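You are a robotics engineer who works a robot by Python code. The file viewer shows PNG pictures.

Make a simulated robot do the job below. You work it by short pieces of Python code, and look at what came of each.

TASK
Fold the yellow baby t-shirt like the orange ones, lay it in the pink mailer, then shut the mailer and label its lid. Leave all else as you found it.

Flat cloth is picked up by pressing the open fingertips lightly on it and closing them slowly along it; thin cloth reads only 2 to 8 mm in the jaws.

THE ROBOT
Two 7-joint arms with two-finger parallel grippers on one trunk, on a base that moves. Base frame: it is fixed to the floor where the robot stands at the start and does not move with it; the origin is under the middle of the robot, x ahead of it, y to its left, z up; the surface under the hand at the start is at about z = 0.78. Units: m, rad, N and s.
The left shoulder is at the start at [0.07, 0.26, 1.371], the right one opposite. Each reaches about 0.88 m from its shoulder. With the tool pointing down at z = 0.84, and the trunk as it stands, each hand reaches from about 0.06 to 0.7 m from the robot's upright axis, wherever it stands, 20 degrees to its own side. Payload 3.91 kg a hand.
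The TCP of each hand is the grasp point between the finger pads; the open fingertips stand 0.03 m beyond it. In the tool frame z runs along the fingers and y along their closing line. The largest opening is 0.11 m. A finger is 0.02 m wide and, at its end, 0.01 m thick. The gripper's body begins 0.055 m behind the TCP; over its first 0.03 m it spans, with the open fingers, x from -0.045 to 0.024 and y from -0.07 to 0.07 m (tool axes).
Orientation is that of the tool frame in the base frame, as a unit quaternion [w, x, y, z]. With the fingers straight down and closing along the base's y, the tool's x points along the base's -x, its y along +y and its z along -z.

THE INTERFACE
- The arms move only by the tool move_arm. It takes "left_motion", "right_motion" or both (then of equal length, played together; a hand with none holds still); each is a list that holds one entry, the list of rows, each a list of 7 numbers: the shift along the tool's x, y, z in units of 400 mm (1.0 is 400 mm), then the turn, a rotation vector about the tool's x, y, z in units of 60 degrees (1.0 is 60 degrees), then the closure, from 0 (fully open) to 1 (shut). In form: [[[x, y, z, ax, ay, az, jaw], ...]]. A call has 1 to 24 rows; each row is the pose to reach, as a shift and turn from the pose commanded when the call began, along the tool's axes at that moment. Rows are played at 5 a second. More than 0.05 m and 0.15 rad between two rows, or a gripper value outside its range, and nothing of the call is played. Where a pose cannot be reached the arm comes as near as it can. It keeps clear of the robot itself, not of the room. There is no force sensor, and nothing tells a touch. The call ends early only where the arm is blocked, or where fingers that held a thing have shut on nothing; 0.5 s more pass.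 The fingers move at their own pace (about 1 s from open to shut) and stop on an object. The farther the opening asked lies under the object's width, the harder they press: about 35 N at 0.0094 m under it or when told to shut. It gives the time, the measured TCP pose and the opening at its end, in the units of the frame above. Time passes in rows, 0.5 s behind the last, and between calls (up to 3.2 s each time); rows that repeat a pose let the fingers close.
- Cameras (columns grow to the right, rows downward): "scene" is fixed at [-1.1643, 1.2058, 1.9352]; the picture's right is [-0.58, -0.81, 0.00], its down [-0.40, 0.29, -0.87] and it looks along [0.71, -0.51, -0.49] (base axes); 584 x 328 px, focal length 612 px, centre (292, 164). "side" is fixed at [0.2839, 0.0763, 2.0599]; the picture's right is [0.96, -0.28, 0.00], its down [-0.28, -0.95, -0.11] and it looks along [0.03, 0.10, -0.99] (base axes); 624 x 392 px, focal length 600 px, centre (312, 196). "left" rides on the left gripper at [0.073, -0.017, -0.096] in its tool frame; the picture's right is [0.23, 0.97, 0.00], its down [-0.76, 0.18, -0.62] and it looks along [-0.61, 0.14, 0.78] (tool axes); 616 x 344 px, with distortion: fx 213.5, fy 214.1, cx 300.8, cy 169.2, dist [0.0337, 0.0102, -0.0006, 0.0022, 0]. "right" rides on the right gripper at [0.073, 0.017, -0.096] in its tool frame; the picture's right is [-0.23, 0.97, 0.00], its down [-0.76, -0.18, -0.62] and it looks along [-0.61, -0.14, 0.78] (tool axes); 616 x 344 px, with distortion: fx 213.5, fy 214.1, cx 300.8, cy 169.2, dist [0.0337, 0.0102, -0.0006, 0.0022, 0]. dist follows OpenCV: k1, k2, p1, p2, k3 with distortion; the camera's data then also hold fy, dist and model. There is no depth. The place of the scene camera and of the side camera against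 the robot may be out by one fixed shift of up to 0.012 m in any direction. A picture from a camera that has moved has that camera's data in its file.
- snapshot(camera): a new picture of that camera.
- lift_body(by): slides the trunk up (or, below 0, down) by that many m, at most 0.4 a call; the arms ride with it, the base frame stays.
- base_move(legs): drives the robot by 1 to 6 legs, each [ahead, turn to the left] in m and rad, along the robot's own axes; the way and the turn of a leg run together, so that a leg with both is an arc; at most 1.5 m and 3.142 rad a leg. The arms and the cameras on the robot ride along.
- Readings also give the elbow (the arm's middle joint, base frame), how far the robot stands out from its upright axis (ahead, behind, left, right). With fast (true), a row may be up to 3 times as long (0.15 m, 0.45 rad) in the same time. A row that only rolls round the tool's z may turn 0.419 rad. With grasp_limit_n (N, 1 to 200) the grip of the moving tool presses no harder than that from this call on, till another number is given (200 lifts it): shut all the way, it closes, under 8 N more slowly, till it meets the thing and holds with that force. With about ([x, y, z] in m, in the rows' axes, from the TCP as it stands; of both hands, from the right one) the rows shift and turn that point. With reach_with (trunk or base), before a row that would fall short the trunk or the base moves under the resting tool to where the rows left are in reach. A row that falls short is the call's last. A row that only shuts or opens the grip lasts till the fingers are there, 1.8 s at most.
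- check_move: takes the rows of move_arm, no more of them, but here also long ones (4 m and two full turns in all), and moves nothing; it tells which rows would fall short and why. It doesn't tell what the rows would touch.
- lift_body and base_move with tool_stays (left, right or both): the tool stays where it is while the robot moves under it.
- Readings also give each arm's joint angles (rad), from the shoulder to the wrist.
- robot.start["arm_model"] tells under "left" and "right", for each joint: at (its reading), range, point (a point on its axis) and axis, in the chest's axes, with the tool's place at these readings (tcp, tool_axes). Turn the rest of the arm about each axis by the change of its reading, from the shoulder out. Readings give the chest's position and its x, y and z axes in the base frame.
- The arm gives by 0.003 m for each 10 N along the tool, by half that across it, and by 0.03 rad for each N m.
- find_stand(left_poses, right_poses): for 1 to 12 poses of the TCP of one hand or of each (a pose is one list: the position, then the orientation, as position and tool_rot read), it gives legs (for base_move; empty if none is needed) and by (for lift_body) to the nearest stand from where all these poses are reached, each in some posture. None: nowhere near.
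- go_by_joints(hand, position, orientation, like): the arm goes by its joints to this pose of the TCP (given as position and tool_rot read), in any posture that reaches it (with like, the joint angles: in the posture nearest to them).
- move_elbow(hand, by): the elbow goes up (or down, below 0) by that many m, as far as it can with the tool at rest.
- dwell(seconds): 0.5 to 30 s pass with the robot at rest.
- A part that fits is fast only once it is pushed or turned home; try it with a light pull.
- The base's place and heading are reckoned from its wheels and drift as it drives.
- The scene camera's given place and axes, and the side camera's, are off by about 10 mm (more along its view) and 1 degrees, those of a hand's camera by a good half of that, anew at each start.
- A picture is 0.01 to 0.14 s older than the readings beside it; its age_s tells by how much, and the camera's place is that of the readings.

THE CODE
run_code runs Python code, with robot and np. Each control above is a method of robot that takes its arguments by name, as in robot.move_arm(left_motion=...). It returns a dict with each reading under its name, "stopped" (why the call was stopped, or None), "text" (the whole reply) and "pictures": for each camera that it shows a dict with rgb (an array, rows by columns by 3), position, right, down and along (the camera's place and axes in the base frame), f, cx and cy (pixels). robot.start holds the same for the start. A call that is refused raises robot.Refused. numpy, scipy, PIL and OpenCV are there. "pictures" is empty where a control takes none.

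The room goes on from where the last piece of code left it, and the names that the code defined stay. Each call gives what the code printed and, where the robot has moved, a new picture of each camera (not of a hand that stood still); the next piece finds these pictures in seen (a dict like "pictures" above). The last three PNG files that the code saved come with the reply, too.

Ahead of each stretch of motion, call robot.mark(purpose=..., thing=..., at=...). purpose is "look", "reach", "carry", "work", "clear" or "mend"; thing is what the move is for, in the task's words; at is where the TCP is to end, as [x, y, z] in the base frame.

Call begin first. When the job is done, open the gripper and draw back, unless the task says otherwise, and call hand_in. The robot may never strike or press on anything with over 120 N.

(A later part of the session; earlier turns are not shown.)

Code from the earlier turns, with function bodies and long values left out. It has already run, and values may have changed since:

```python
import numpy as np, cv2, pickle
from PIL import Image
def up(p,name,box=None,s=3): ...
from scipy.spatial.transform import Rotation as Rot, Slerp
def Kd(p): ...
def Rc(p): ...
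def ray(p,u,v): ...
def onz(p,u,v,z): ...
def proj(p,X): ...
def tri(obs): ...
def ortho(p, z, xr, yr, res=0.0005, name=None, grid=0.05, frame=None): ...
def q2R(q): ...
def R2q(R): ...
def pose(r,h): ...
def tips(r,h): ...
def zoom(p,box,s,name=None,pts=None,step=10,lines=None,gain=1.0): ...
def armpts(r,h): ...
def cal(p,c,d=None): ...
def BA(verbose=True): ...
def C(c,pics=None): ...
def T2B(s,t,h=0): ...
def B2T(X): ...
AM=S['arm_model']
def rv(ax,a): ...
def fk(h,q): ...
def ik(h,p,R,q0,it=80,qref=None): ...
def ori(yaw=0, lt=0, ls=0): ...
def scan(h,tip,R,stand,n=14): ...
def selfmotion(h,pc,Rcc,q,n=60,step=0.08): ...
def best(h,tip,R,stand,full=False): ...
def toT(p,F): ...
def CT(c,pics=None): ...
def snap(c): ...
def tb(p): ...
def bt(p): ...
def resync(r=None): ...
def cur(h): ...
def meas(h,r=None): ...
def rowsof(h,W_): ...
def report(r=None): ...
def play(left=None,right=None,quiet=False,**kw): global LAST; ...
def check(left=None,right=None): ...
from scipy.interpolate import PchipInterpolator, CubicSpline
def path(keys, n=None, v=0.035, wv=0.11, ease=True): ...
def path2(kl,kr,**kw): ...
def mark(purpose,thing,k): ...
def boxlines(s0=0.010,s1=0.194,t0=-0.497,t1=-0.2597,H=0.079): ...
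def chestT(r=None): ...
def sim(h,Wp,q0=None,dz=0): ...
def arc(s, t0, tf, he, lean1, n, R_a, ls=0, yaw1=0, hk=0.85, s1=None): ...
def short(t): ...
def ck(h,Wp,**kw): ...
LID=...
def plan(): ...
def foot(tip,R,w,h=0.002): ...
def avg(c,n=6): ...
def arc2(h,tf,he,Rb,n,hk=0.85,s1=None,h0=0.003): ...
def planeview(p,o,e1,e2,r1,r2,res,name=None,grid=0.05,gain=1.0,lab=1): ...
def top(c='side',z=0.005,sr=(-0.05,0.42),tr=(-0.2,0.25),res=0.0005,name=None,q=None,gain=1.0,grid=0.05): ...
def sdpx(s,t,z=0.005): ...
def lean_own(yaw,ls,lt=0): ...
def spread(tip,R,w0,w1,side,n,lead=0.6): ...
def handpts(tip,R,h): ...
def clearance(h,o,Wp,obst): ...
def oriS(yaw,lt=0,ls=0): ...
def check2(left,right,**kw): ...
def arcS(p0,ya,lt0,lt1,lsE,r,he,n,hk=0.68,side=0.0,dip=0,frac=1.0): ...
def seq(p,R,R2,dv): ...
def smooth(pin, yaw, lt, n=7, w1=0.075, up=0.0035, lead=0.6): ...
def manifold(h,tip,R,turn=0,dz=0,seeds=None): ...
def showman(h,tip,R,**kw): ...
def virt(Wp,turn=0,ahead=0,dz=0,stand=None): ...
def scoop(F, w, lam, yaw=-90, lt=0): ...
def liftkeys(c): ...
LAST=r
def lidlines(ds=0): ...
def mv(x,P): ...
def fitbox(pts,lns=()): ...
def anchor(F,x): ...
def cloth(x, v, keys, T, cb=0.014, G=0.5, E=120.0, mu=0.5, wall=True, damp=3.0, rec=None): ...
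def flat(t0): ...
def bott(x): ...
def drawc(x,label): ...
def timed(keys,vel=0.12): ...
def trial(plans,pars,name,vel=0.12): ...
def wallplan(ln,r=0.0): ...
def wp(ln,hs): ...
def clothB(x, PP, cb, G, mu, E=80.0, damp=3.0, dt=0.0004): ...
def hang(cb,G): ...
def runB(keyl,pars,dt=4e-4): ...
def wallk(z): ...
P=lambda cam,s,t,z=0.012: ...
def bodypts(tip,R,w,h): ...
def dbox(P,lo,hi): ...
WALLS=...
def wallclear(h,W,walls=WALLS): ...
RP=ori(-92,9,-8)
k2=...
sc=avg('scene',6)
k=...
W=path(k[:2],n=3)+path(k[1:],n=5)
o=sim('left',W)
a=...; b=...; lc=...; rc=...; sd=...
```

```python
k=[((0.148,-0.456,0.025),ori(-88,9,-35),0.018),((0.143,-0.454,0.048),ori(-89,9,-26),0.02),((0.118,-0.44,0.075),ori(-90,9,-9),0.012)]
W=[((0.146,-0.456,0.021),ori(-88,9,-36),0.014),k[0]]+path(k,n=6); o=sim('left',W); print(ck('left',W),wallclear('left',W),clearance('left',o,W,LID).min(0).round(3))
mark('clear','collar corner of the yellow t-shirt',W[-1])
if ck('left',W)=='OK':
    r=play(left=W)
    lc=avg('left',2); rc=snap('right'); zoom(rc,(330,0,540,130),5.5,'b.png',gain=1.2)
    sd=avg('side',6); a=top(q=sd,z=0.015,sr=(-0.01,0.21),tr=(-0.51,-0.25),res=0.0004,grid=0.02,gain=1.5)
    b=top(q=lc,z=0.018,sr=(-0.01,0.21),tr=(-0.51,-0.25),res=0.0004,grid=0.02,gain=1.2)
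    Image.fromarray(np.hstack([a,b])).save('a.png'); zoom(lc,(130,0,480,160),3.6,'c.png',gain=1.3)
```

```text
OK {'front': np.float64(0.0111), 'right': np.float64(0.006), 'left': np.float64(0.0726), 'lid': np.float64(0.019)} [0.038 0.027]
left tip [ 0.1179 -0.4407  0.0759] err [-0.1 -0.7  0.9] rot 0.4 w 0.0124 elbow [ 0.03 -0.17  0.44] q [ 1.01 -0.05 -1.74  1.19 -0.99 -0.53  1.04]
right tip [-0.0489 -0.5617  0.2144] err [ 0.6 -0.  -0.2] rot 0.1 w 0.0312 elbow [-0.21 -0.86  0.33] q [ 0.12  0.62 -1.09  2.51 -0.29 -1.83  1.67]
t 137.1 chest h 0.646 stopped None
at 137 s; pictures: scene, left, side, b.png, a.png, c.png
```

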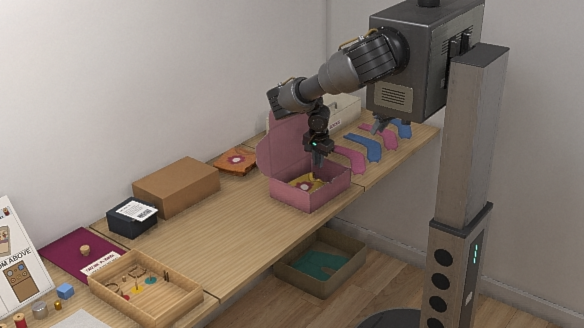

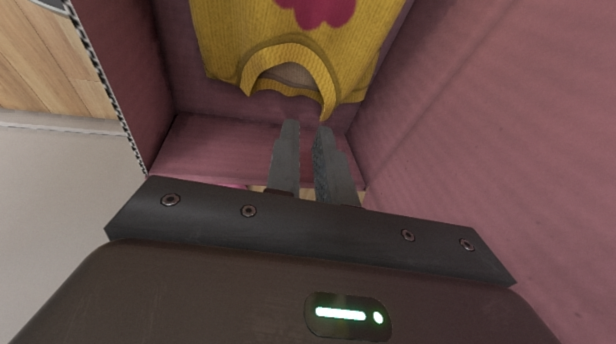

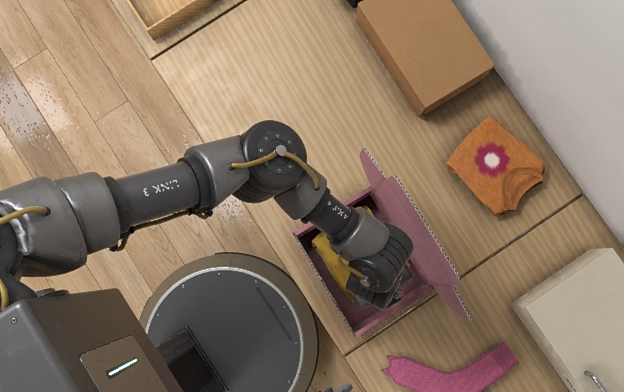

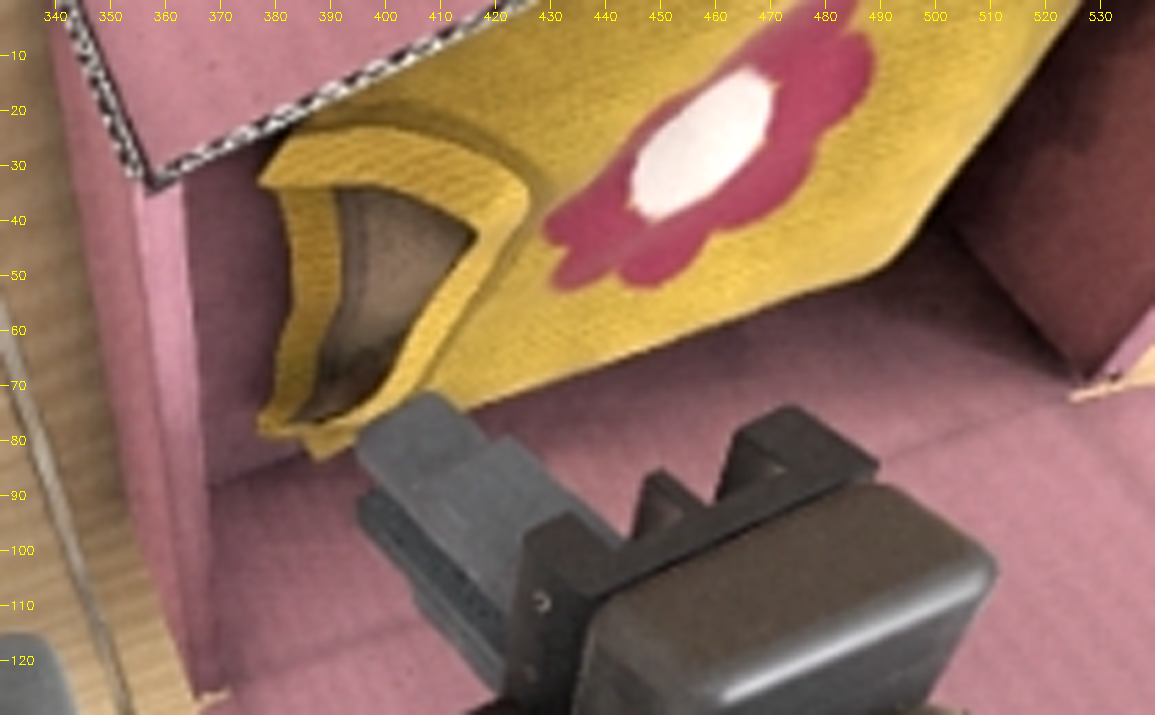

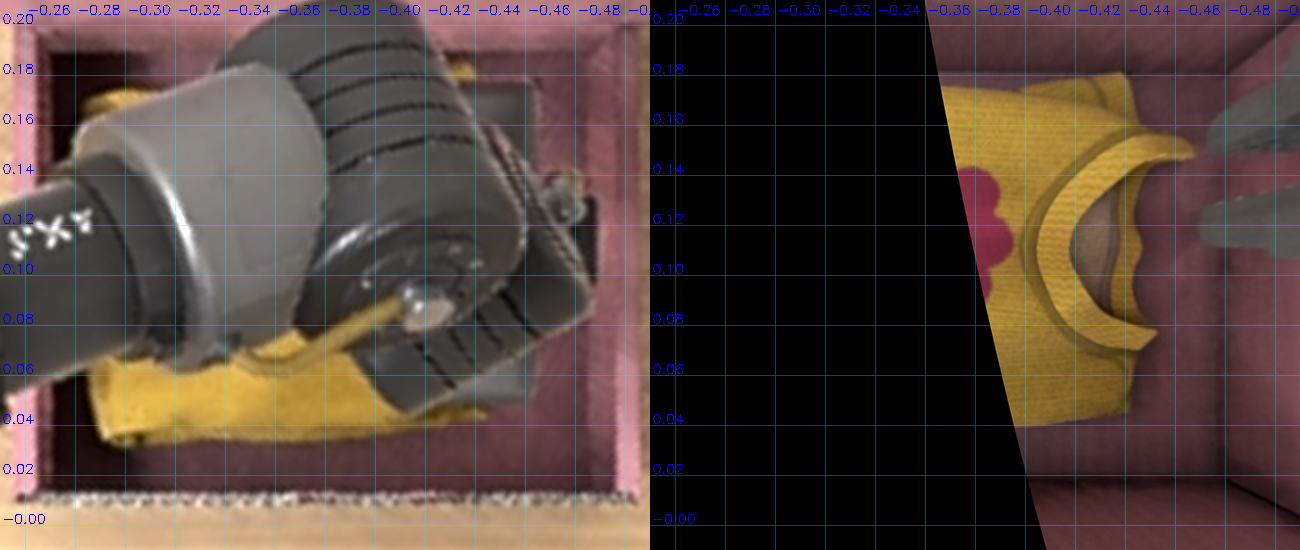

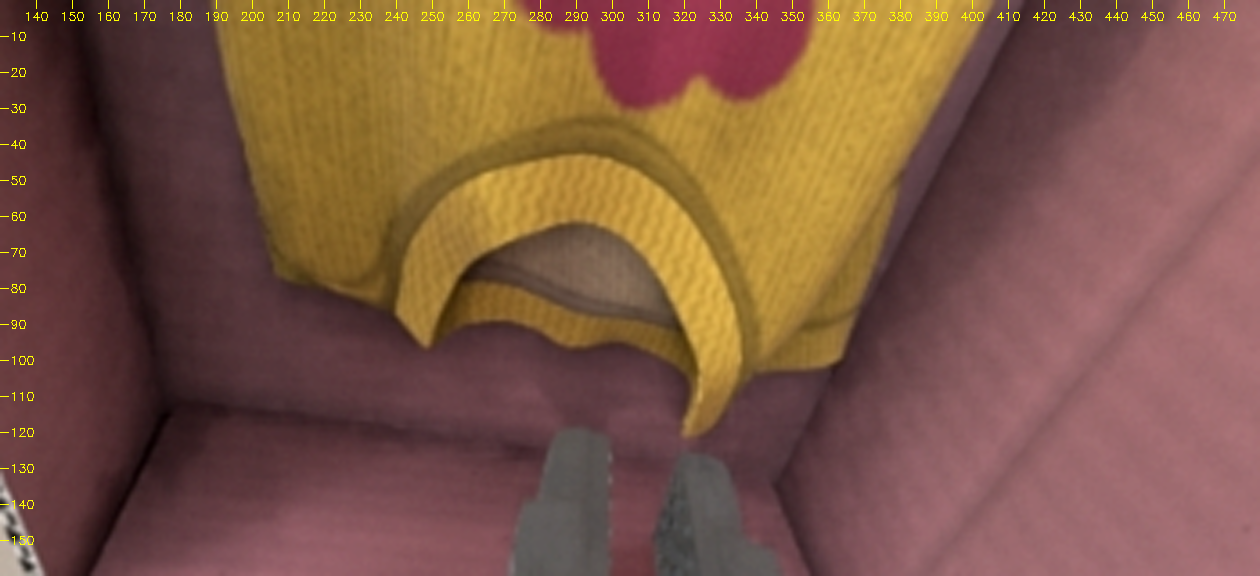

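```python
print('far corner',tri([(lc,321,121),(rc,377,77)]))
print('near corner',tri([(lc,249,96),(rc,377,33)]))
print('front collar inner apex',tri([(lc,289,61.5),(rc,416.5,43)]))
print('petal',tri([(lc,307,29.5),(rc,429,42)]))
print('petal2',tri([(lc,336,28),(rc,431,52)]))
# flower centre from right cam ray and the earlier overhead position
o_=np.array(rc['position']); d=ray(rc,457.5,26); 
for z in(0.025,0.03,0.035,0.04): print(z,onz(rc,457.5,26,z).round(4))
```

```text
far corner (array([ 0.14421759, -0.46032887,  0.02713751]), [array([-0.5, -0.7]), array([-0.2,  0.5])])
near corner (array([ 0.07766648, -0.45480046,  0.01310938]), [array([-0.2, -0.2]), array([-0.1,  0.2])])
front collar inner apex (array([ 0.10239041, -0.41001036,  0.03513842]), [array([-1.1, -2. ]), array([-0.7,  1.2])])
petal (array([ 0.11150956, -0.39095405,  0.03230282]), [array([0. , 0.1]), array([ 0., -0.])])
petal2 (array([ 0.12926436, -0.38588928,  0.03442605]), [array([0., 0.]), array([ 0., -0.])])
0.025 [ 0.1132 -0.3535  0.025 ]
0.03 [ 0.1081 -0.357   0.03  ]
0.035 [ 0.1029 -0.3605  0.035 ]
0.04 [ 0.0977 -0.3639  0.04  ]
at 137 s; pictures: none, as the robot has not moved
```

```python
RS=ori(-90,6,-1)
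k=[cur('left'),((0.114,-0.415,0.052),ori(-90,7,-3),0.052),((0.113,-0.405,0.03),RS,0.055),((0.112,-0.405,0.016),RS,0.055)]
W=path(k,n=7)+[((0.109,-0.405,0.0155),RS,0.059),((0.106,-0.405,0.0155),RS,0.063),((0.103,-0.405,0.0155),RS,0.067),((0.102,-0.405,0.016),RS,0.067)]
o=sim('left',W); print(ck('left',W),wallclear('left',W),clearance('left',o,W,LID).min(0).round(3))
mark('work','smooth the yellow t-shirt',W[-1])
if ck('left',W)=='OK':
    r=play(left=W)
    k=[cur('left'),((0.102,-0.402,0.045),RS,0.067),((0.098,-0.37,0.095),ori(-90,8,-4),0.06)]
    W=path(k,n=5); print(wallclear('left',W)); mark('clear','yellow t-shirt',W[-1]); r=play(left=W)
    lc=avg('left',2); rc=snap('right'); zoom(rc,(330,0,540,130),5.5,'b.png',gain=1.2)
    sd=avg('side',6); a=top(q=sd,z=0.015,sr=(-0.01,0.21),tr=(-0.51,-0.25),res=0.0004,grid=0.02,gain=1.5)
    b=top(q=lc,z=0.018,sr=(-0.01,0.21),tr=(-0.51,-0.25),res=0.0004,grid=0.02,gain=1.2)
    Image.fromarray(np.hstack([a,b])).save('a.png'); zoom(lc,(130,0,480,160),3.6,'c.png',gain=1.3)
```

```text
OK {'front': np.float64(0.028), 'right': np.float64(0.0443), 'left': np.float64(0.0472), 'lid': np.float64(0.0137)} [0.012 0.022]
left tip [ 0.102  -0.4056  0.0161] err [ 0.  -0.6  0.1] rot 0.2 w 0.0672 elbow [ 0.01 -0.18  0.42] q [ 0.95 -0.08 -1.79  0.96 -0.96 -0.36  0.91]
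right tip [-0.0488 -0.5617  0.2144] err [ 0.7 -0.1 -0.2] rot 0.1 w 0.0312 elbow [-0.21 -0.86  0.33] q [ 0.12  0.62 -1.09  2.51 -0.29 -1.83  1.67]
t 139.6 chest h 0.646 stopped None
{'front': np.float64(0.0384), 'right': np.float64(0.0659), 'left': np.float64(0.0595), 'lid': np.float64(0.0244)}
left tip [ 0.0984 -0.3711  0.0953] err [ 0.4 -1.1  0.3] rot 0.3 w 0.0592 elbow [ 0.04 -0.11  0.45] q [ 1.05  0.13 -1.71  1.42 -1.1  -0.49  1.13]
right tip [-0.0489 -0.5619  0.2144] err [ 0.7 -0.2 -0.2] rot 0.1 w 0.0312 elbow [-0.21 -0.86  0.33] q [ 0.12  0.62 -1.09  2.51 -0.29 -1.83  1.67]
t 141.4 chest h 0.646 stopped None
at 141 s; pictures: scene, left, side, b.png, a.png, c.png
```

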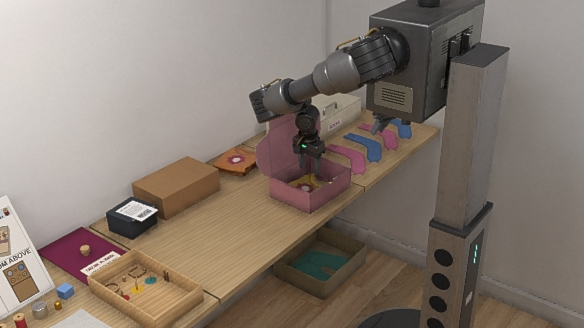

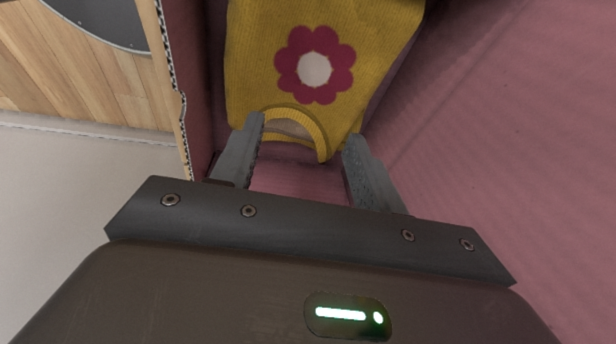

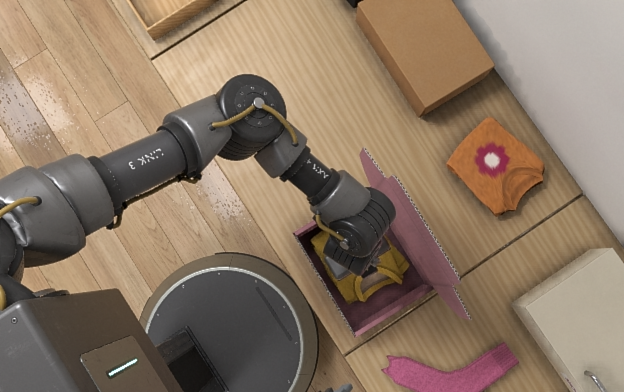

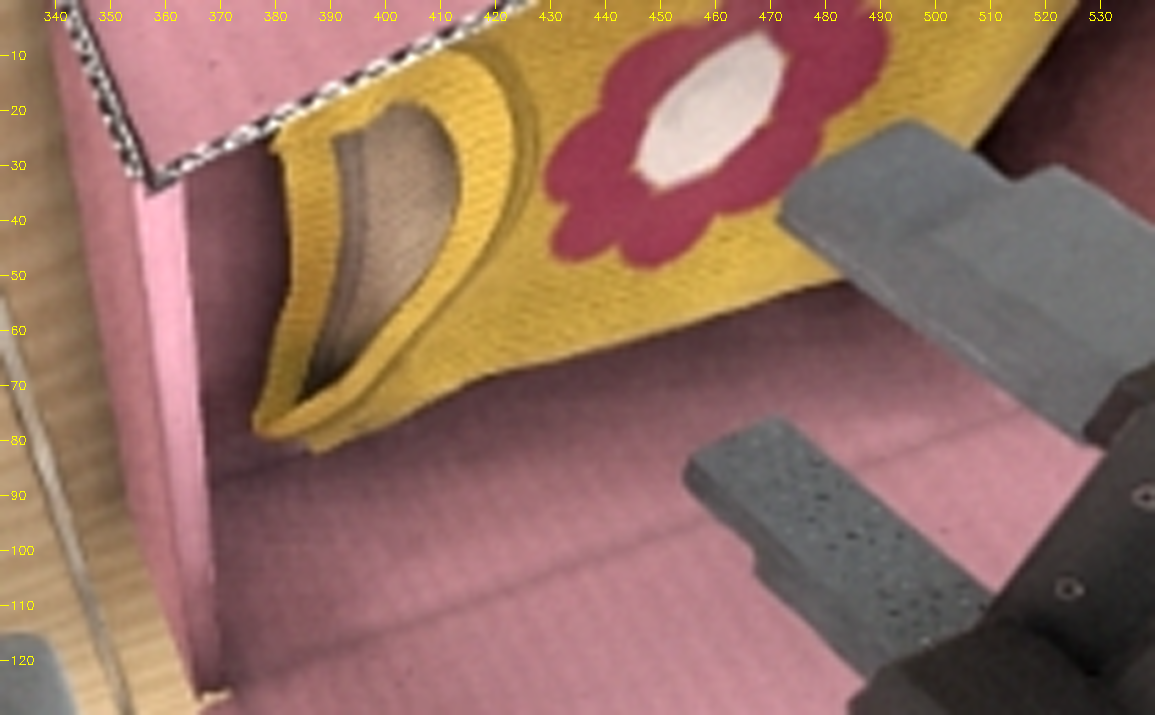

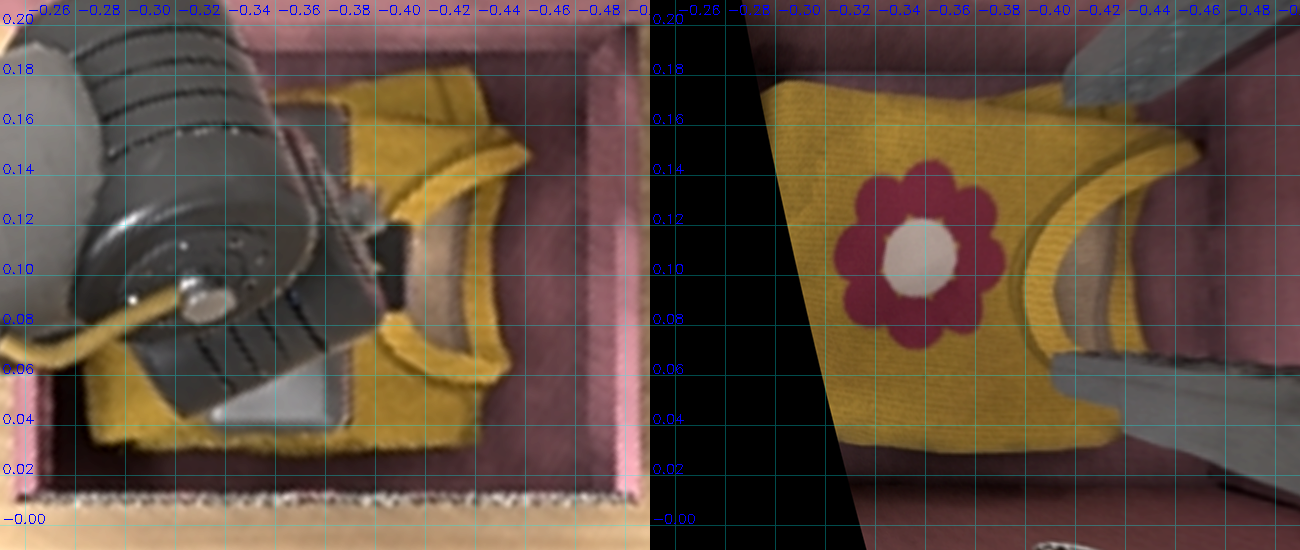

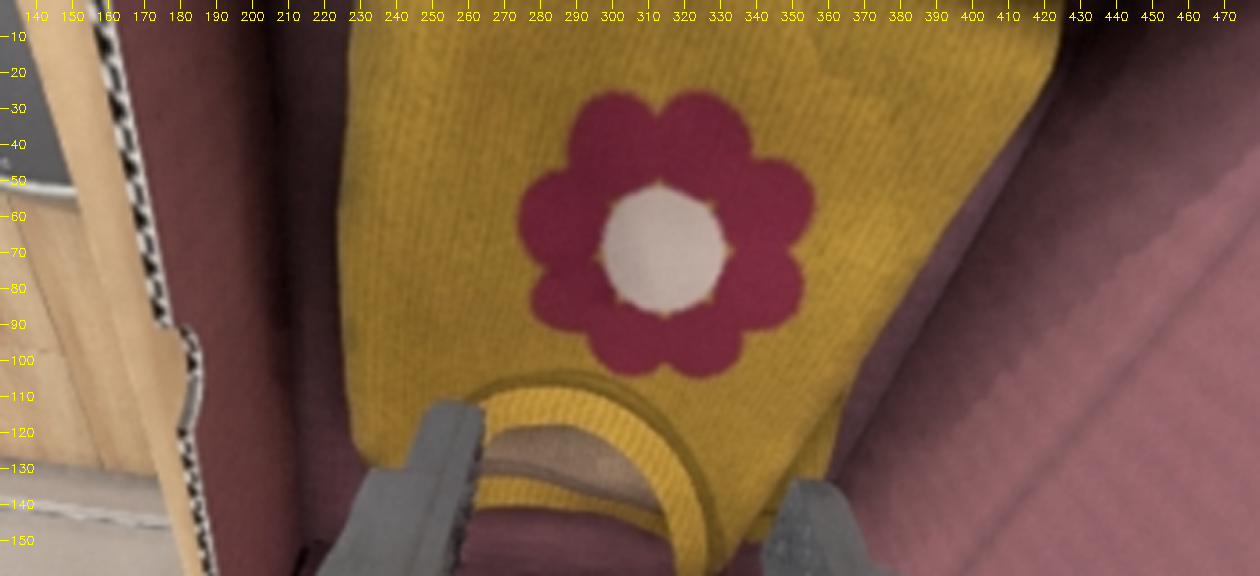

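```python
BX=dict(hs=0.1925,hh=0.079,L=0.179,F=0.072,tl=-0.272,tr=-0.484)
WO=[(0.003,0.005),(0.02,0.033),(0.04,0.052),(0.08,0.07),(0.148,0.07),(0.17,0.003)]
et=np.array([0,1.,0])
def lidax(th):
    th=np.radians(th); return np.array([-np.cos(th),0,np.sin(th)]),np.array([-np.sin(th),0,-np.cos(th)])
def lidp(th,a,t,n=0):
    A,N=lidax(th); return np.array([BX['hs'],t,BX['hh']])+a*A+n*N
def wingax(h,th,ps):
    A,N=lidax(th); e=et if h=='left' else -et; ps=np.radians(ps); return A,e*np.cos(ps)+N*np.sin(ps),-e*np.sin(ps)+N*np.cos(ps)
def wingp(h,th,ps,a,w,m=0):
    A,Wv,M=wingax(h,th,ps); return lidp(th,a,BX['tl' if h=='left' else 'tr'])+w*Wv+m*M
def flapp(th,ph,f,t,n=0):
    A,N=lidax(th-ph); return lidp(th,BX['L'],t)+f*A+n*N
def lidmodel(th=90,ph=0,pl=0,pr=0):
    o=[[lidp(th,0,BX['tl']),lidp(th,BX['L'],BX['tl']),lidp(th,BX['L'],BX['tr']),lidp(th,0,BX['tr'])]]
    o.append([flapp(th,ph,f,t) for f,t in((0,-0.274),(BX['F'],-0.275),(BX['F'],-0.481),(0,-0.482))])
    for h,p in(('left',pl),('right',pr)): o.append([wingp(h,th,p,a,w) for a,w in WO])
    return o
sc=avg('scene',6)
zoom(sd,(345,135,490,335),5,'a.png',lines=lidmodel(),gain=1.2)
zoom(sc,(245,85,365,220),7,'b.png',lines=lidmodel()+boxlines(),gain=1.3)
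zoom(rc,(300,60,616,260),3.8,'c.png',lines=lidmodel()+boxlines(),gain=1.1)
print({h:np.round(AM[h]['range'],2).tolist() for h in AM if h in('left','right')})
```

```text
{'left': [[-1.15, 2.97], [-0.4, 2.57], [-2.57, 2.57], [0.03, 2.51], [-1.47, 1.47], [-2.01, 2.01], [-3.0, 3.0]], 'right': [[-1.15, 2.97], [-0.4, 2.57], [-2.57, 2.57], [0.03, 2.51], [-1.47, 1.47], [-2.01, 2.01], [-3.0, 3.0]]}
at 141 s; pictures: a.png, b.png, c.png
```

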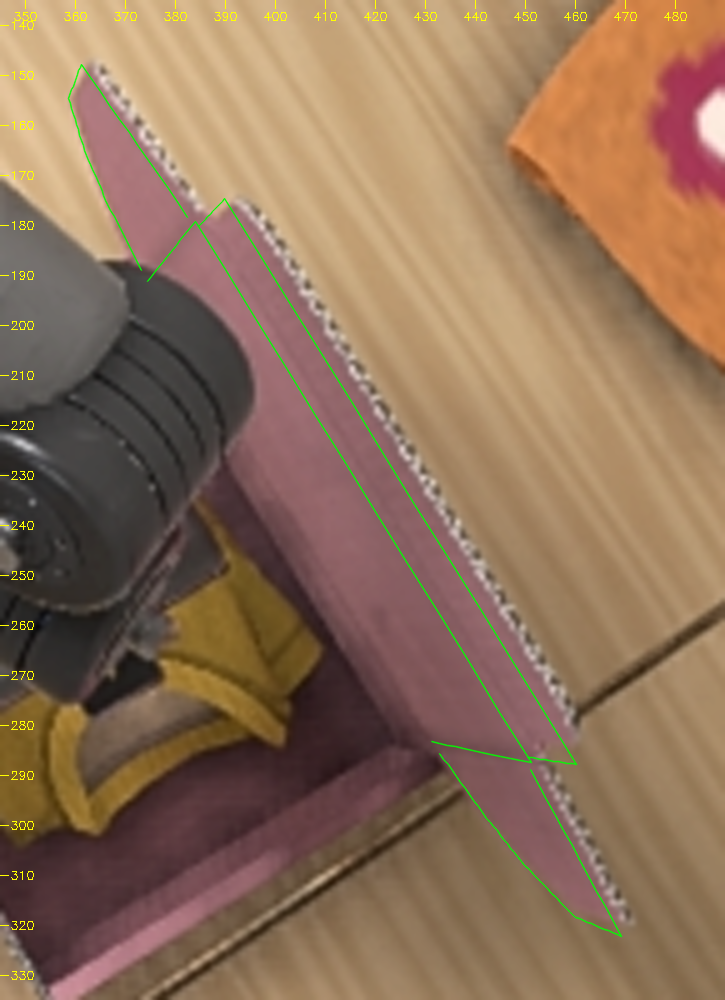

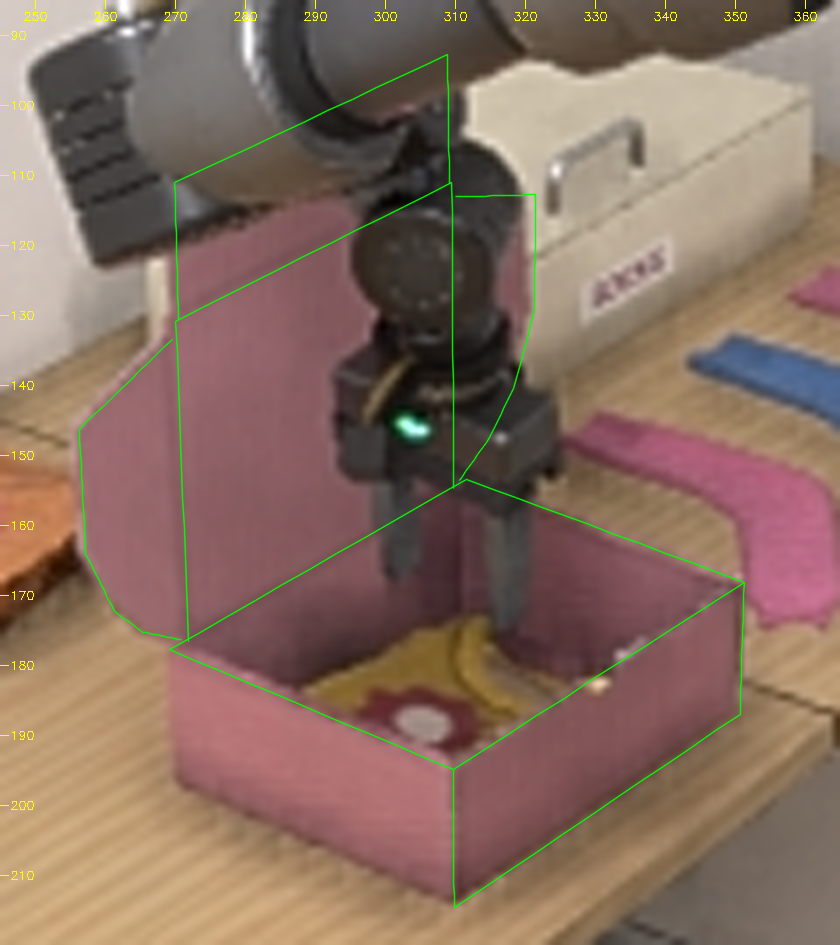

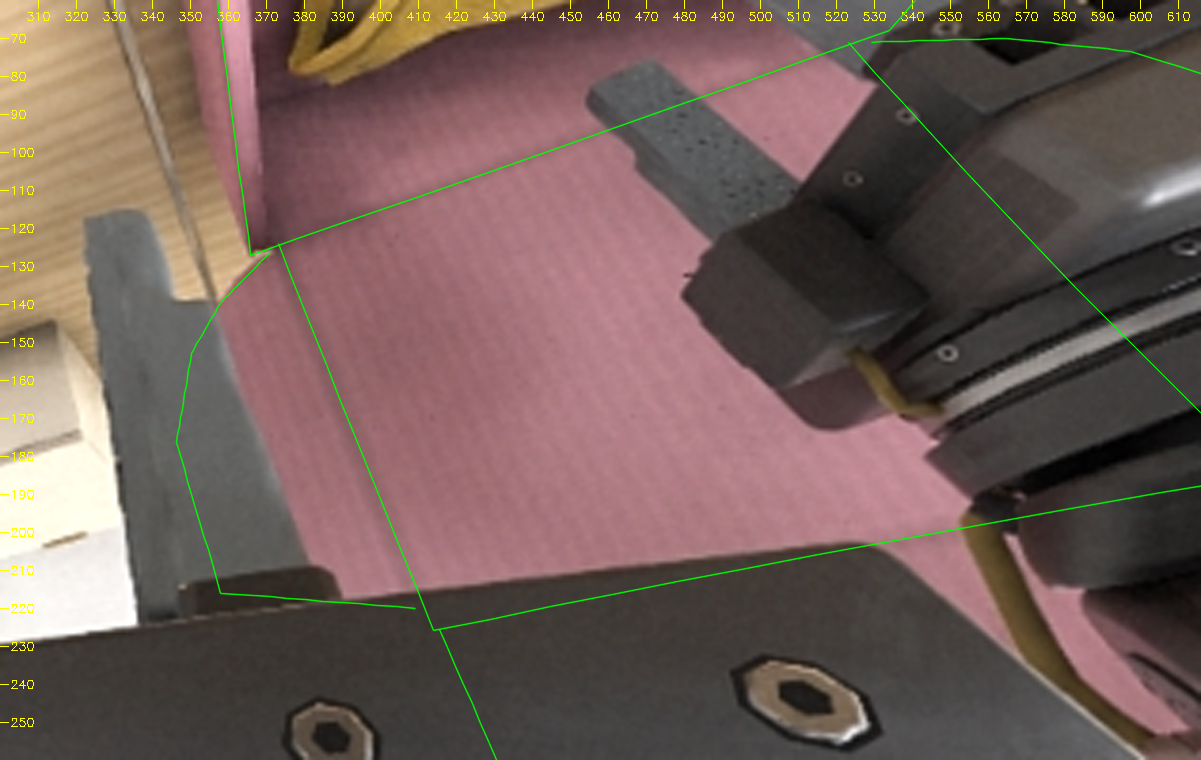

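```python
def frame(z,x):
    z=z/np.linalg.norm(z); x=x-z*(x@z); x/=np.linalg.norm(x); return np.stack([x,np.cross(z,x),z],1)
def flappose(th,ph,f=0.042,t=-0.33,tau=20,cam=1,w=0.0):
    d,N=lidax(th-ph); ta=np.radians(tau); return (flapp(th,ph,f,t),frame(-(d*np.cos(ta)+et*np.sin(ta)),cam*(et*np.cos(ta)-d*np.sin(ta))),w)
def wingpose(h,th,ps,a=0.10,wv=0.05,tau=40,cam=1,w=0.0):
    A,Wv,M=wingax(h,th,ps); ta=np.radians(tau); return (wingp(h,th,ps,a,wv),frame(-(A*np.cos(ta)+Wv*np.sin(ta)),cam*(Wv*np.cos(ta)-A*np.sin(ta))),w)
def track(h,W,seeds,dz=0,stand=None):
    Wv=virt(W,stand=stand) if stand else W; best=[]
    for q0 in seeds:
        o0=sim(h,[Wv[0]]*3,q0=q0,dz=dz)
        if o0[-1][1]>1e-3: best.append(None); continue
        o=sim(h,Wv,q0=o0[-1][0],dz=dz); n=next((i for i,a in enumerate(o) if a[1]>1e-3),len(o)); best.append((n,o))
    return best
HI=[[1.2,0.3,-1.8,1.4,-1.0,-0.4,j] for j in(1.2,-1.9)]; LO=[[0.2,0.4,-0.7,1.8,0.0,-1.5,j] for j in(1.0,-1.5)]
phs=np.arange(0,121,10)
for dz in(0,-0.15,-0.3):
    for tau in(0,20,40,60):
        s=''
        for cam in(1,-1):
            W=[flappose(91,p,tau=tau,cam=cam) for p in phs]
            b=track('left',W,[HI[0 if cam==1 else 1],LO[0],LO[1]],dz=dz)
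            s+=' | cam%+d '%cam+' '.join('--' if x is None else '%d(j3 %.1f)'%(phs[x[0]-1],x[1][0][0][2]) for x in b)
        print('dz',dz,'tau',tau,s)
```

```text
dz 0 tau 0  | cam+1 50(j3 -1.7) -- -- | cam-1 50(j3 -1.7) -- --
dz 0 tau 20  | cam+1 120(j3 -1.6) -- -- | cam-1 50(j3 -1.6) -- --
dz 0 tau 40  | cam+1 120(j3 -1.6) -- -- | cam-1 50(j3 -1.6) -- 50(j3 -0.8)
dz 0 tau 60  | cam+1 120(j3 -1.5) 120(j3 -0.5) -- | cam-1 50(j3 -1.5) -- 50(j3 -0.8)
dz -0.15 tau 0  | cam+1 50(j3 -1.8) -- -- | cam-1 50(j3 -1.8) -- --
dz -0.15 tau 20  | cam+1 60(j3 -1.5) -- -- | cam-1 60(j3 -1.5) -- --
dz -0.15 tau 40  | cam+1 120(j3 -1.4) -- -- | cam-1 60(j3 -1.4) -- --
dz -0.15 tau 60  | cam+1 120(j3 -1.4) -- -- | cam-1 60(j3 -1.4) -- 60(j3 -0.6)
dz -0.3 tau 0  | cam+1 70(j3 -2.0) -- -- | cam-1 70(j3 -2.0) -- --
dz -0.3 tau 20  | cam+1 60(j3 -1.5) -- -- | cam-1 60(j3 -1.5) -- --
dz -0.3 tau 40  | cam+1 120(j3 -1.3) -- -- | cam-1 80(j3 -1.3) -- --
dz -0.3 tau 60  | cam+1 120(j3 -1.2) -- -- | cam-1 70(j3 -1.2) -- 70(j3 -0.7)
at 141 s; pictures: none, as the robot has not moved
```

```python
for tau in(30,45):
    W=[flappose(91,p,tau=tau) for p in np.arange(0,111,10)]
    n,o=track('left',W,[HI[0]])[0]
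    print('tau',tau)
    for p,a in list(zip(np.arange(0,111,10),o))[::2]+[(110,o[-1])]: print(p,a[0].round(2),'elbow',a[2][3].round(2),'wrist',a[2][4].round(2),a[2][5].round(2),a[2][6].round(2))
    print(ck('left',[((0.1,-0.3,0.25),ori(-90,20,-4),0.03),((0.19,-0.30,0.36),W[0][1],0.03)]+W))
seq=[(91,p) for p in np.arange(0,91,10)]+[(t,92) for t in np.arange(85,39,-5)]
for h in('left','right'):
  for dz in(0,-0.15,-0.3):
    for tau in(35,50):
        s=''
        for cam in(1,-1):
            W=[wingpose(h,t,p,tau=tau,cam=cam) for t,p in seq]
            b=track(h,W,HI+LO,dz=dz)
            s+=' | cam%+d '%cam+' '.join('--' if x is None else '%d/%d(%.1f,%.1f)'%(seq[x[0]-1]+(x[1][0][0][2],x[1][0][0][6])) for x in b)
        print(h,'dz',dz,'tau',tau,s)
```

```text
tau 30
0 [ 1.4   0.43 -1.58  1.54 -1.04  0.12  1.06] elbow [0.06 0.   0.58] wrist [ 0.19 -0.19  0.56] [ 0.2  -0.22  0.49] [ 0.2  -0.25  0.44]
20 [ 1.33  0.54 -1.59  1.88 -0.86 -0.33  1.01] elbow [0.03 0.04 0.56] wrist [ 0.12 -0.17  0.54] [ 0.12 -0.22  0.48] [ 0.14 -0.25  0.43]
40 [ 1.15  0.63 -1.62  2.07 -0.52 -0.76  0.63] elbow [-0.    0.07  0.51] wrist [ 0.06 -0.15  0.48] [ 0.05 -0.22  0.44] [ 0.08 -0.25  0.4 ]
60 [ 0.8   0.65 -1.65  2.1   0.39 -0.84 -0.42] elbow [-0.07  0.08  0.42] wrist [-0.03 -0.15  0.37] [-0.   -0.22  0.38] [ 0.04 -0.25  0.35]
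80 [ 0.57  0.58 -1.68  1.94  0.86 -0.45 -0.95] elbow [-0.12  0.05  0.36] wrist [-0.09 -0.17  0.29] [-0.03 -0.22  0.3 ] [ 0.01 -0.25  0.29]
100 [ 0.47  0.48 -1.69  1.62  1.05 -0.01 -1.04] elbow [-0.14  0.01  0.33] wrist [-0.1  -0.18  0.21] [-0.03 -0.22  0.22] [ 0.01 -0.25  0.23]
110 [ 0.44  0.4  -1.67  1.4   1.14  0.21 -1.01] elbow [-0.15 -0.01  0.32] wrist [-0.09 -0.19  0.17] [-0.02 -0.22  0.18] [ 0.02 -0.25  0.2 ]
OK
tau 45
0 [ 1.29  0.54 -1.55  1.54 -0.82  0.25  0.95] elbow [0.03 0.04 0.55] wrist [ 0.18 -0.13  0.52] [ 0.2  -0.17  0.46] [ 0.2  -0.21  0.42]
20 [ 1.2   0.66 -1.55  1.83 -0.61 -0.11  0.77] elbow [-0.    0.08  0.53] wrist [ 0.12 -0.12  0.49] [ 0.13 -0.17  0.44] [ 0.14 -0.21  0.41]
40 [ 1.04  0.73 -1.57  1.98 -0.29 -0.38  0.36] elbow [-0.04  0.1   0.49] wrist [ 0.06 -0.1   0.44] [ 0.07 -0.17  0.41] [ 0.1  -0.21  0.38]
60 [ 0.81  0.75 -1.58  2.    0.16 -0.41 -0.24] elbow [-0.08  0.1   0.44] wrist [-0.   -0.1   0.37] [ 0.03 -0.17  0.36] [ 0.06 -0.21  0.34]
80 [ 0.63  0.7  -1.6   1.88  0.51 -0.18 -0.71] elbow [-0.12  0.09  0.39] wrist [-0.05 -0.11  0.3 ] [ 0.   -0.17  0.3 ] [ 0.04 -0.21  0.29]
100 [ 0.52  0.6  -1.6   1.63  0.73  0.18 -0.95] elbow [-0.13  0.05  0.36] wrist [-0.06 -0.13  0.23] [ 0.   -0.17  0.23] [ 0.04 -0.21  0.23]
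110 [ 0.49  0.52 -1.59  1.45  0.83  0.37 -1.  ] elbow [-0.14  0.03  0.34] wrist [-0.06 -0.13  0.2 ] [ 0.01 -0.17  0.19] [ 0.05 -0.21  0.21]
OK
left dz 0 tau 35  | cam+1 55/92(-1.7,0.7) 55/92(-0.9,0.4) 55/92(-0.7,0.3) 91/50(0.6,-2.0) | cam-1 -- 45/92(-1.7,-2.4) 91/50(0.4,1.0) 45/92(-0.7,-2.9)
left dz 0 tau 50  | cam+1 40/92(-1.7,0.6) 40/92(-0.7,0.1) 40/92(-0.6,0.0) -- | cam-1 -- 91/90(-1.7,-2.5) -- 91/90(-0.9,-3.0)
left dz -0.15 tau 35  | cam+1 91/70(-1.6,0.9) 91/70(-1.0,0.8) -- -- | cam-1 -- 80/92(-1.6,-2.2) -- 80/92(-1.0,-2.4)
left dz -0.15 tau 50  | cam+1 91/70(-1.6,0.8) 91/70(-0.9,0.6) -- -- | cam-1 -- 91/90(-1.6,-2.3) -- 91/90(-0.7,-2.6)
left dz -0.3 tau 35  | cam+1 91/60(-1.5,1.1) 91/60(-1.2,1.0) -- -- | cam-1 -- 80/92(-1.5,-2.1) -- --
left dz -0.3 tau 50  | cam+1 91/70(-1.4,1.0) 91/60(-1.0,0.9) -- -- | cam-1 -- 91/90(-1.4,-2.1) -- --
right dz 0 tau 35  | cam+1 91/80(-1.7,0.8) 50/92(-0.9,0.5) 50/92(-0.6,0.4) 40/92(0.5,-2.0) | cam-1 -- 80/92(-1.7,-2.3) 40/92(0.4,1.0) 50/92(-0.6,-2.7)
right dz 0 tau 50  | cam+1 40/92(-1.7,0.7) 40/92(-0.7,0.3) 40/92(-0.4,0.1) -- | cam-1 -- 91/80(-1.7,-2.4) -- 91/80(-0.8,-2.8)
right dz -0.15 tau 35  | cam+1 91/60(-1.6,1.0) 91/60(-0.9,0.9) -- -- | cam-1 -- 80/92(-1.6,-2.1) -- --
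right dz -0.15 tau 50  | cam+1 91/60(-1.5,0.9) 91/60(-0.8,0.7) 91/60(-0.6,0.7) -- | cam-1 -- 91/90(-1.5,-2.2) -- 91/90(-0.6,-2.5)
right dz -0.3 tau 35  | cam+1 91/60(-1.4,1.2) 91/60(-1.1,1.2) -- -- | cam-1 -- 80/92(-1.4,-1.9) -- --
right dz -0.3 tau 50  | cam+1 91/60(-1.4,1.2) 91/50(-0.9,1.1) -- -- | cam-1 -- 91/60(-1.4,-2.0) -- --
at 141 s; pictures: scene, side
```

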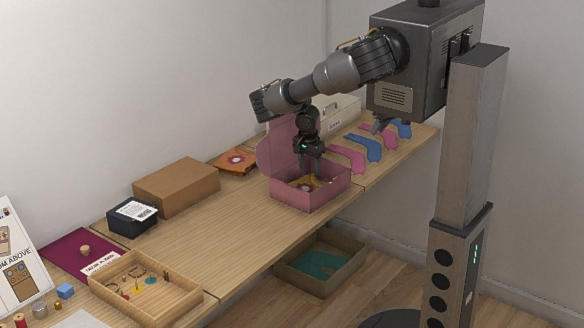

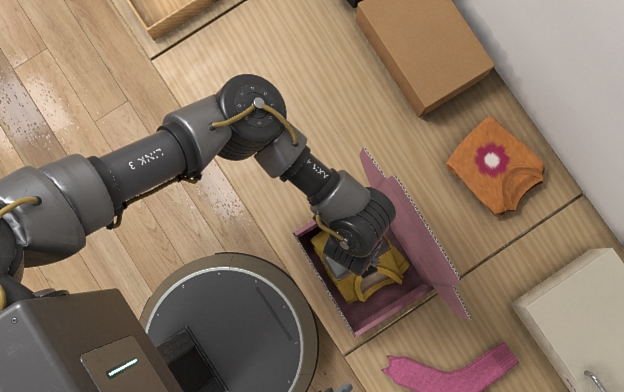

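```python
def back(p,d,w=None): return (p[0]-d*p[1][:,2],p[1],p[2] if w is None else w)
WALLS2=dict(WALLS); WALLS2['lid']=((0.191,-0.484,0),(0.1995,-0.272,0.33)); WALLS2['wl']=((0.191,-0.272,0.079),(0.198,-0.202,0.249)); WALLS2['wr']=((0.191,-0.554,0.079),(0.198,-0.484,0.249))
TH0=91.2
FP=lambda ph,w=0.0:flappose(TH0,ph,f=0.042,t=-0.325,tau=38,w=w)
g=FP(0,0.03)
kl=[cur('left'),((0.10,-0.335,0.2),ori(-90,18,-6),0.045),((0.125,-0.29,0.325),ori(-90,30,-4),0.035),((0.175,-0.28,0.358),g[1],0.03),back(g,0.058),back(g,0.03),g]
gr=wingpose('right',TH0,0,a=0.12,wv=0.045,tau=47,w=0.03); pr_=back(gr,0.065)
kr=[cur('right'),((0.08,-0.60,0.24),Slerp([0,1],Rot.from_matrix([cur('right')[1],gr[1]]))(0.55).as_matrix(),0.03),pr_]
WL,WR=path2(kl,kr); print(len(WL),np.degrees(Rot.from_matrix(cur('right')[1].T@gr[1]).magnitude()))
print(check2(WL,WR))
print(wallclear('left',WL,WALLS2),wallclear('right',WR,WALLS2))
ol=sim('left',WL); orr=sim('right',WR); print(max(a[1] for a in ol),max(a[1] for a in orr),orr[-1][0].round(2),clearance('left',ol,WL,LID).min(0),clearance('right',orr,WR,LID).min(0))
print(np.array([a[2][3] for a in orr[::4]]).round(2)); print(np.array([a[2][4] for a in orr[::4]]).round(2))
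seq=[(91,p) for p in np.arange(0,91,15)]+[(t,92) for t in (80,70,60,52,46,42)]
Wr=[WR[i] for i in np.linspace(0,len(WR)-1,9).round().astype(int)]+[wingpose('right',t,p,a=0.12,wv=0.045,tau=47) for t,p in seq]
print(ck('right',Wr))
```

```text
20 98.9284007718093
right hand would fall short: row 2, 3, 4 (row 2: joint 4 at its end (1 is at the shoulder); short by 0.01 m and 0.07 rad; another posture of the arm reaches the last pose; with reach_with the robot looks for a place from which the rows are in reach)
{'front': np.float64(0.0516), 'right': np.float64(0.1145), 'left': np.float64(0.0914), 'lid': np.float64(0.0083), 'wl': np.float64(0.0434), 'wr': np.float64(0.1122)} {'front': np.float64(0.1536), 'right': np.float64(0.1536), 'left': np.float64(0.3093), 'lid': np.float64(0.0863), 'wl': np.float64(0.2979), 'wr': np.float64(0.0187)}
0.0001873043056896751 0.0028082138394563056 [ 1.62  0.66 -2.53  1.55  0.08  0.5   1.16] [0.05030027 0.02916326] [0.16286807 0.1294919 ]
[[-0.15 -0.88  0.36]
 [-0.12 -0.93  0.42]
 [-0.01 -0.93  0.6 ]
 [-0.   -0.93  0.64]
 [ 0.03 -0.89  0.64]]
[[-0.14 -0.65  0.39]
 [-0.14 -0.7   0.4 ]
 [-0.03 -0.76  0.45]
 [ 0.04 -0.79  0.46]
 [ 0.12 -0.79  0.45]]
row 2 (row 2: joint 4 at its end (1 is at the shoulder); short by 0.021 m and 0.14 rad; another posture of the arm reaches th
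at 141 s; pictures: scene, side
```

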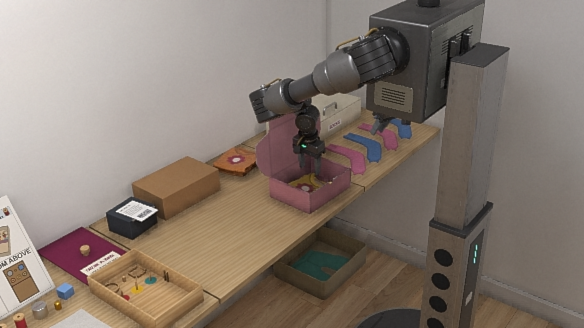

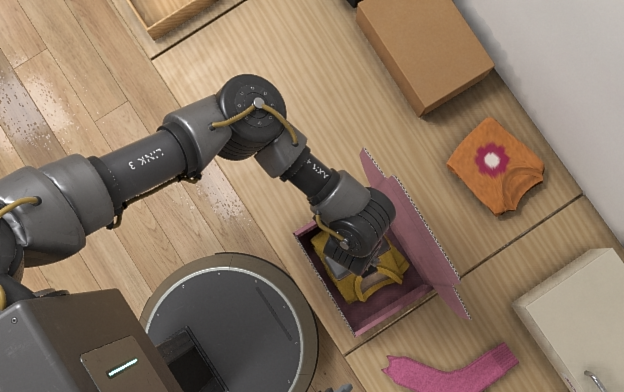

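```python
kl=[cur('left'),((0.10,-0.335,0.2),ori(-90,18,-6),0.045),((0.12,-0.285,0.325),ori(-90,30,-4),0.035),((0.165,-0.272,0.362),g[1],0.03),back(g,0.064),back(g,0.03),g]
sl=Slerp([0,1],Rot.from_matrix([cur('right')[1],gr[1]]))
for p1,f1,p2,f2 in[((0.03,-0.58,0.215),0.15,(0.12,-0.595,0.23),0.6),((0.05,-0.58,0.21),0.2,(0.13,-0.595,0.23),0.6),((0.07,-0.58,0.21),0.2,(0.14,-0.595,0.23),0.6)]:
    kr=[cur('right'),(p1,sl(f1).as_matrix(),0.03),(p2,sl(f2).as_matrix(),0.03),pr_]
    WL,WR=path2(kl,kr); orr=sim('right',WR); print(len(WL),check2(WL,WR)[:200],orr[-1][0].round(2),wallclear('right',WR,WALLS2)['wr'])
    Wr=[WR[i] for i in np.linspace(1,len(WR)-1,10).round().astype(int)]+[wingpose('right',t,p,a=0.12,wv=0.045,tau=47) for t,p in seq]
    print(robot.check_move(right_motion=[rowsof('right',Wr)])['text'][:300])
print(wallclear('left',WL,WALLS2))
```

```text
20 right hand would fall short: row 11, 12, 13, 14, 15, 16, 17, 18, 19, 20 (row 11: the arm would meet the robot's body; short by 0.012 m and 0.105 rad; another posture of the arm reaches the last pose;  [ 0.58 -0.35  0.72  1.47  0.27 -2.01 -2.18] 0.0187
right hand would fall short: row 6, 7, 8, 9, 10, 11, 12, 13, 14, 15, 16, 17, 18, 19, 20, 21, 22, 23 (row 6: the arm would meet the robot's body; short by 0.025 m and 0.209 rad; another posture of the arm reaches the last pose; with reach_with the robot looks for a place from which the rows are in re
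20 right hand would fall short: row 11, 12, 13, 14, 15, 16, 17, 18, 19, 20 (row 11: the arm would meet the robot's body; short by 0.01 m and 0.087 rad; another posture of the arm reaches the last pose; w [ 0.57 -0.36  0.72  1.48  0.26 -2.01 -2.17] 0.0187
right hand would fall short: row 6, 7, 8, 9, 10, 11, 12, 13, 14, 15, 16, 17, 18, 19, 20, 21, 22, 23 (row 6: the arm would meet the robot's body; short by 0.022 m and 0.192 rad; another posture of the arm reaches the last pose; with reach_with the robot looks for a place from which the rows are in re
21 right hand would fall short: row 12, 13, 14, 15, 16, 17, 18, 19, 20, 21 (row 12: the arm would meet the robot's body; short by 0.011 m and 0.105 rad; another posture of the arm reaches the last pose;  [ 0.57 -0.36  0.73  1.49  0.25 -2.01 -2.17] 0.0187
right hand would fall short: row 6, 7, 8, 9, 10, 11, 12, 13, 14, 15, 16, 17, 18, 19, 20, 21, 22, 23 (row 6: the arm would meet the robot's body; short by 0.021 m and 0.209 rad; another posture of the arm reaches the last pose; with reach_with the robot looks for a place from which the rows are in re
{'front': np.float64(0.0515), 'right': np.float64(0.1143), 'left': np.float64(0.0916), 'lid': np.float64(0.0083), 'wl': np.float64(0.0435), 'wr': np.float64(0.112)}
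at 141 s; pictures: scene, side
```

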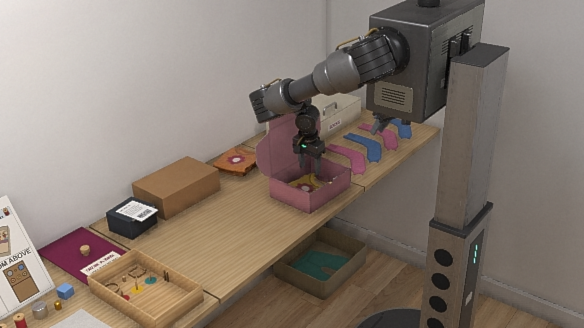

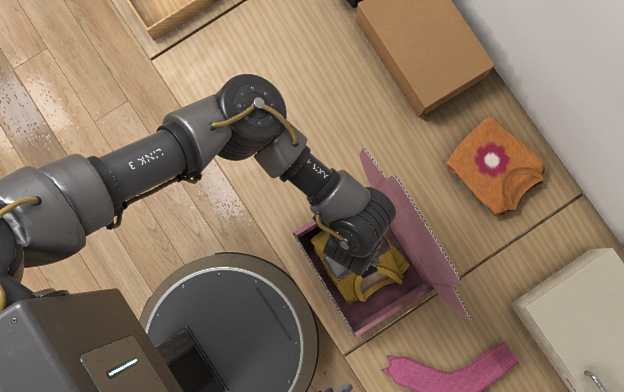

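```python
def jointpath(h,qs,w0,w1,n=60):
    c,Rch=chestT(); qs=np.array(qs,float); f=PchipInterpolator(np.linspace(0,1,len(qs)),qs) if len(qs)>2 else (lambda x:qs[0]+x*(qs[1]-qs[0])); out=[]
    for x in np.linspace(0,1,n):
        p,R,pts,_=fk(h,f(x)); R=Rch@R; out.append((Rch@p+c+0.03*R[:,2],R,w0+(w1-w0)*x))
    return out
def fit_ends(K,a,b):
    # bend a path so that it starts at pose a and ends at pose b
    n=len(K); o=[]; ra=Rot.from_matrix(a[1]@K[0][1].T).as_rotvec(); rb=Rot.from_matrix(b[1]@K[-1][1].T).as_rotvec()
    for i,(t,R,w) in enumerate(K):
        x=i/(n-1); o.append((t+(1-x)*(np.array(a[0])-K[0][0])+x*(np.array(b[0])-K[-1][0]),Rot.from_rotvec((1-x)*ra+x*rb).as_matrix()@R,w))
    return o
q0=np.array(LAST['right_joint angles'])
for seed in([1.2,0.6,-1.6,1.6,-0.6,0.1,0.7],[0.8,0.5,-1.1,1.6,-0.8,-0.3,0.5]):
    q1=sim('right',[pr_]*3,q0=seed)[-1][0]; K=fit_ends(jointpath('right',[q0,q1],0.03,0.03,n=9),cur('right'),pr_)
    print(q1.round(2)); print(np.array([k[0] for k in K]).round(3))
    WL,WR=path2(kl,K); orr=sim('right',WR); print(len(WL),check2(WL,WR)[:200],orr[-1][0].round(2),wallclear('right',WR,WALLS2))
    Wr=[WR[i] for i in np.linspace(1,len(WR)-1,10).round().astype(int)]+[wingpose('right',t,p,a=0.12,wv=0.045,tau=47) for t,p in seq]
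    print(robot.check_move(right_motion=[rowsof('right',Wr)])['text'][:300])
```

```text
[ 1.19  0.82 -1.61  1.51 -0.71  0.41  0.75]
[[-0.05  -0.562  0.215]
 [-0.005 -0.524  0.198]
 [ 0.032 -0.497  0.183]
 [ 0.063 -0.482  0.171]
 [ 0.092 -0.481  0.164]
 [ 0.119 -0.492  0.165]
 [ 0.146 -0.514  0.177]
 [ 0.172 -0.543  0.203]
 [ 0.196 -0.577  0.243]]
21 every row is in reach [ 0.94  0.77 -1.12  1.45 -1.07  0.28  0.57] {'front': np.float64(0.092), 'right': np.float64(0.078), 'left': np.float64(0.213), 'lid': np.float64(0.035), 'wl': np.float64(0.2185), 'wr': np.float64(0.0)}
every row is in reach
[ 0.9   0.76 -1.04  1.43 -1.13  0.25  0.54]
[[-0.05  -0.562  0.215]
 [ 0.003 -0.535  0.196]
 [ 0.047 -0.517  0.18 ]
 [ 0.085 -0.509  0.167]
 [ 0.117 -0.511  0.159]
 [ 0.143 -0.521  0.16 ]
 [ 0.164 -0.537  0.173]
 [ 0.181 -0.557  0.2  ]
 [ 0.196 -0.577  0.243]]
21 every row is in reach [ 0.86  0.73 -0.93  1.41 -1.2   0.2   0.51] {'front': np.float64(0.0943), 'right': np.float64(0.0729), 'left': np.float64(0.2353), 'lid': np.float64(0.0469), 'wl': np.float64(0.2346), 'wr': np.float64(0.0)}
every row is in reach
at 141 s; pictures: scene, side
```

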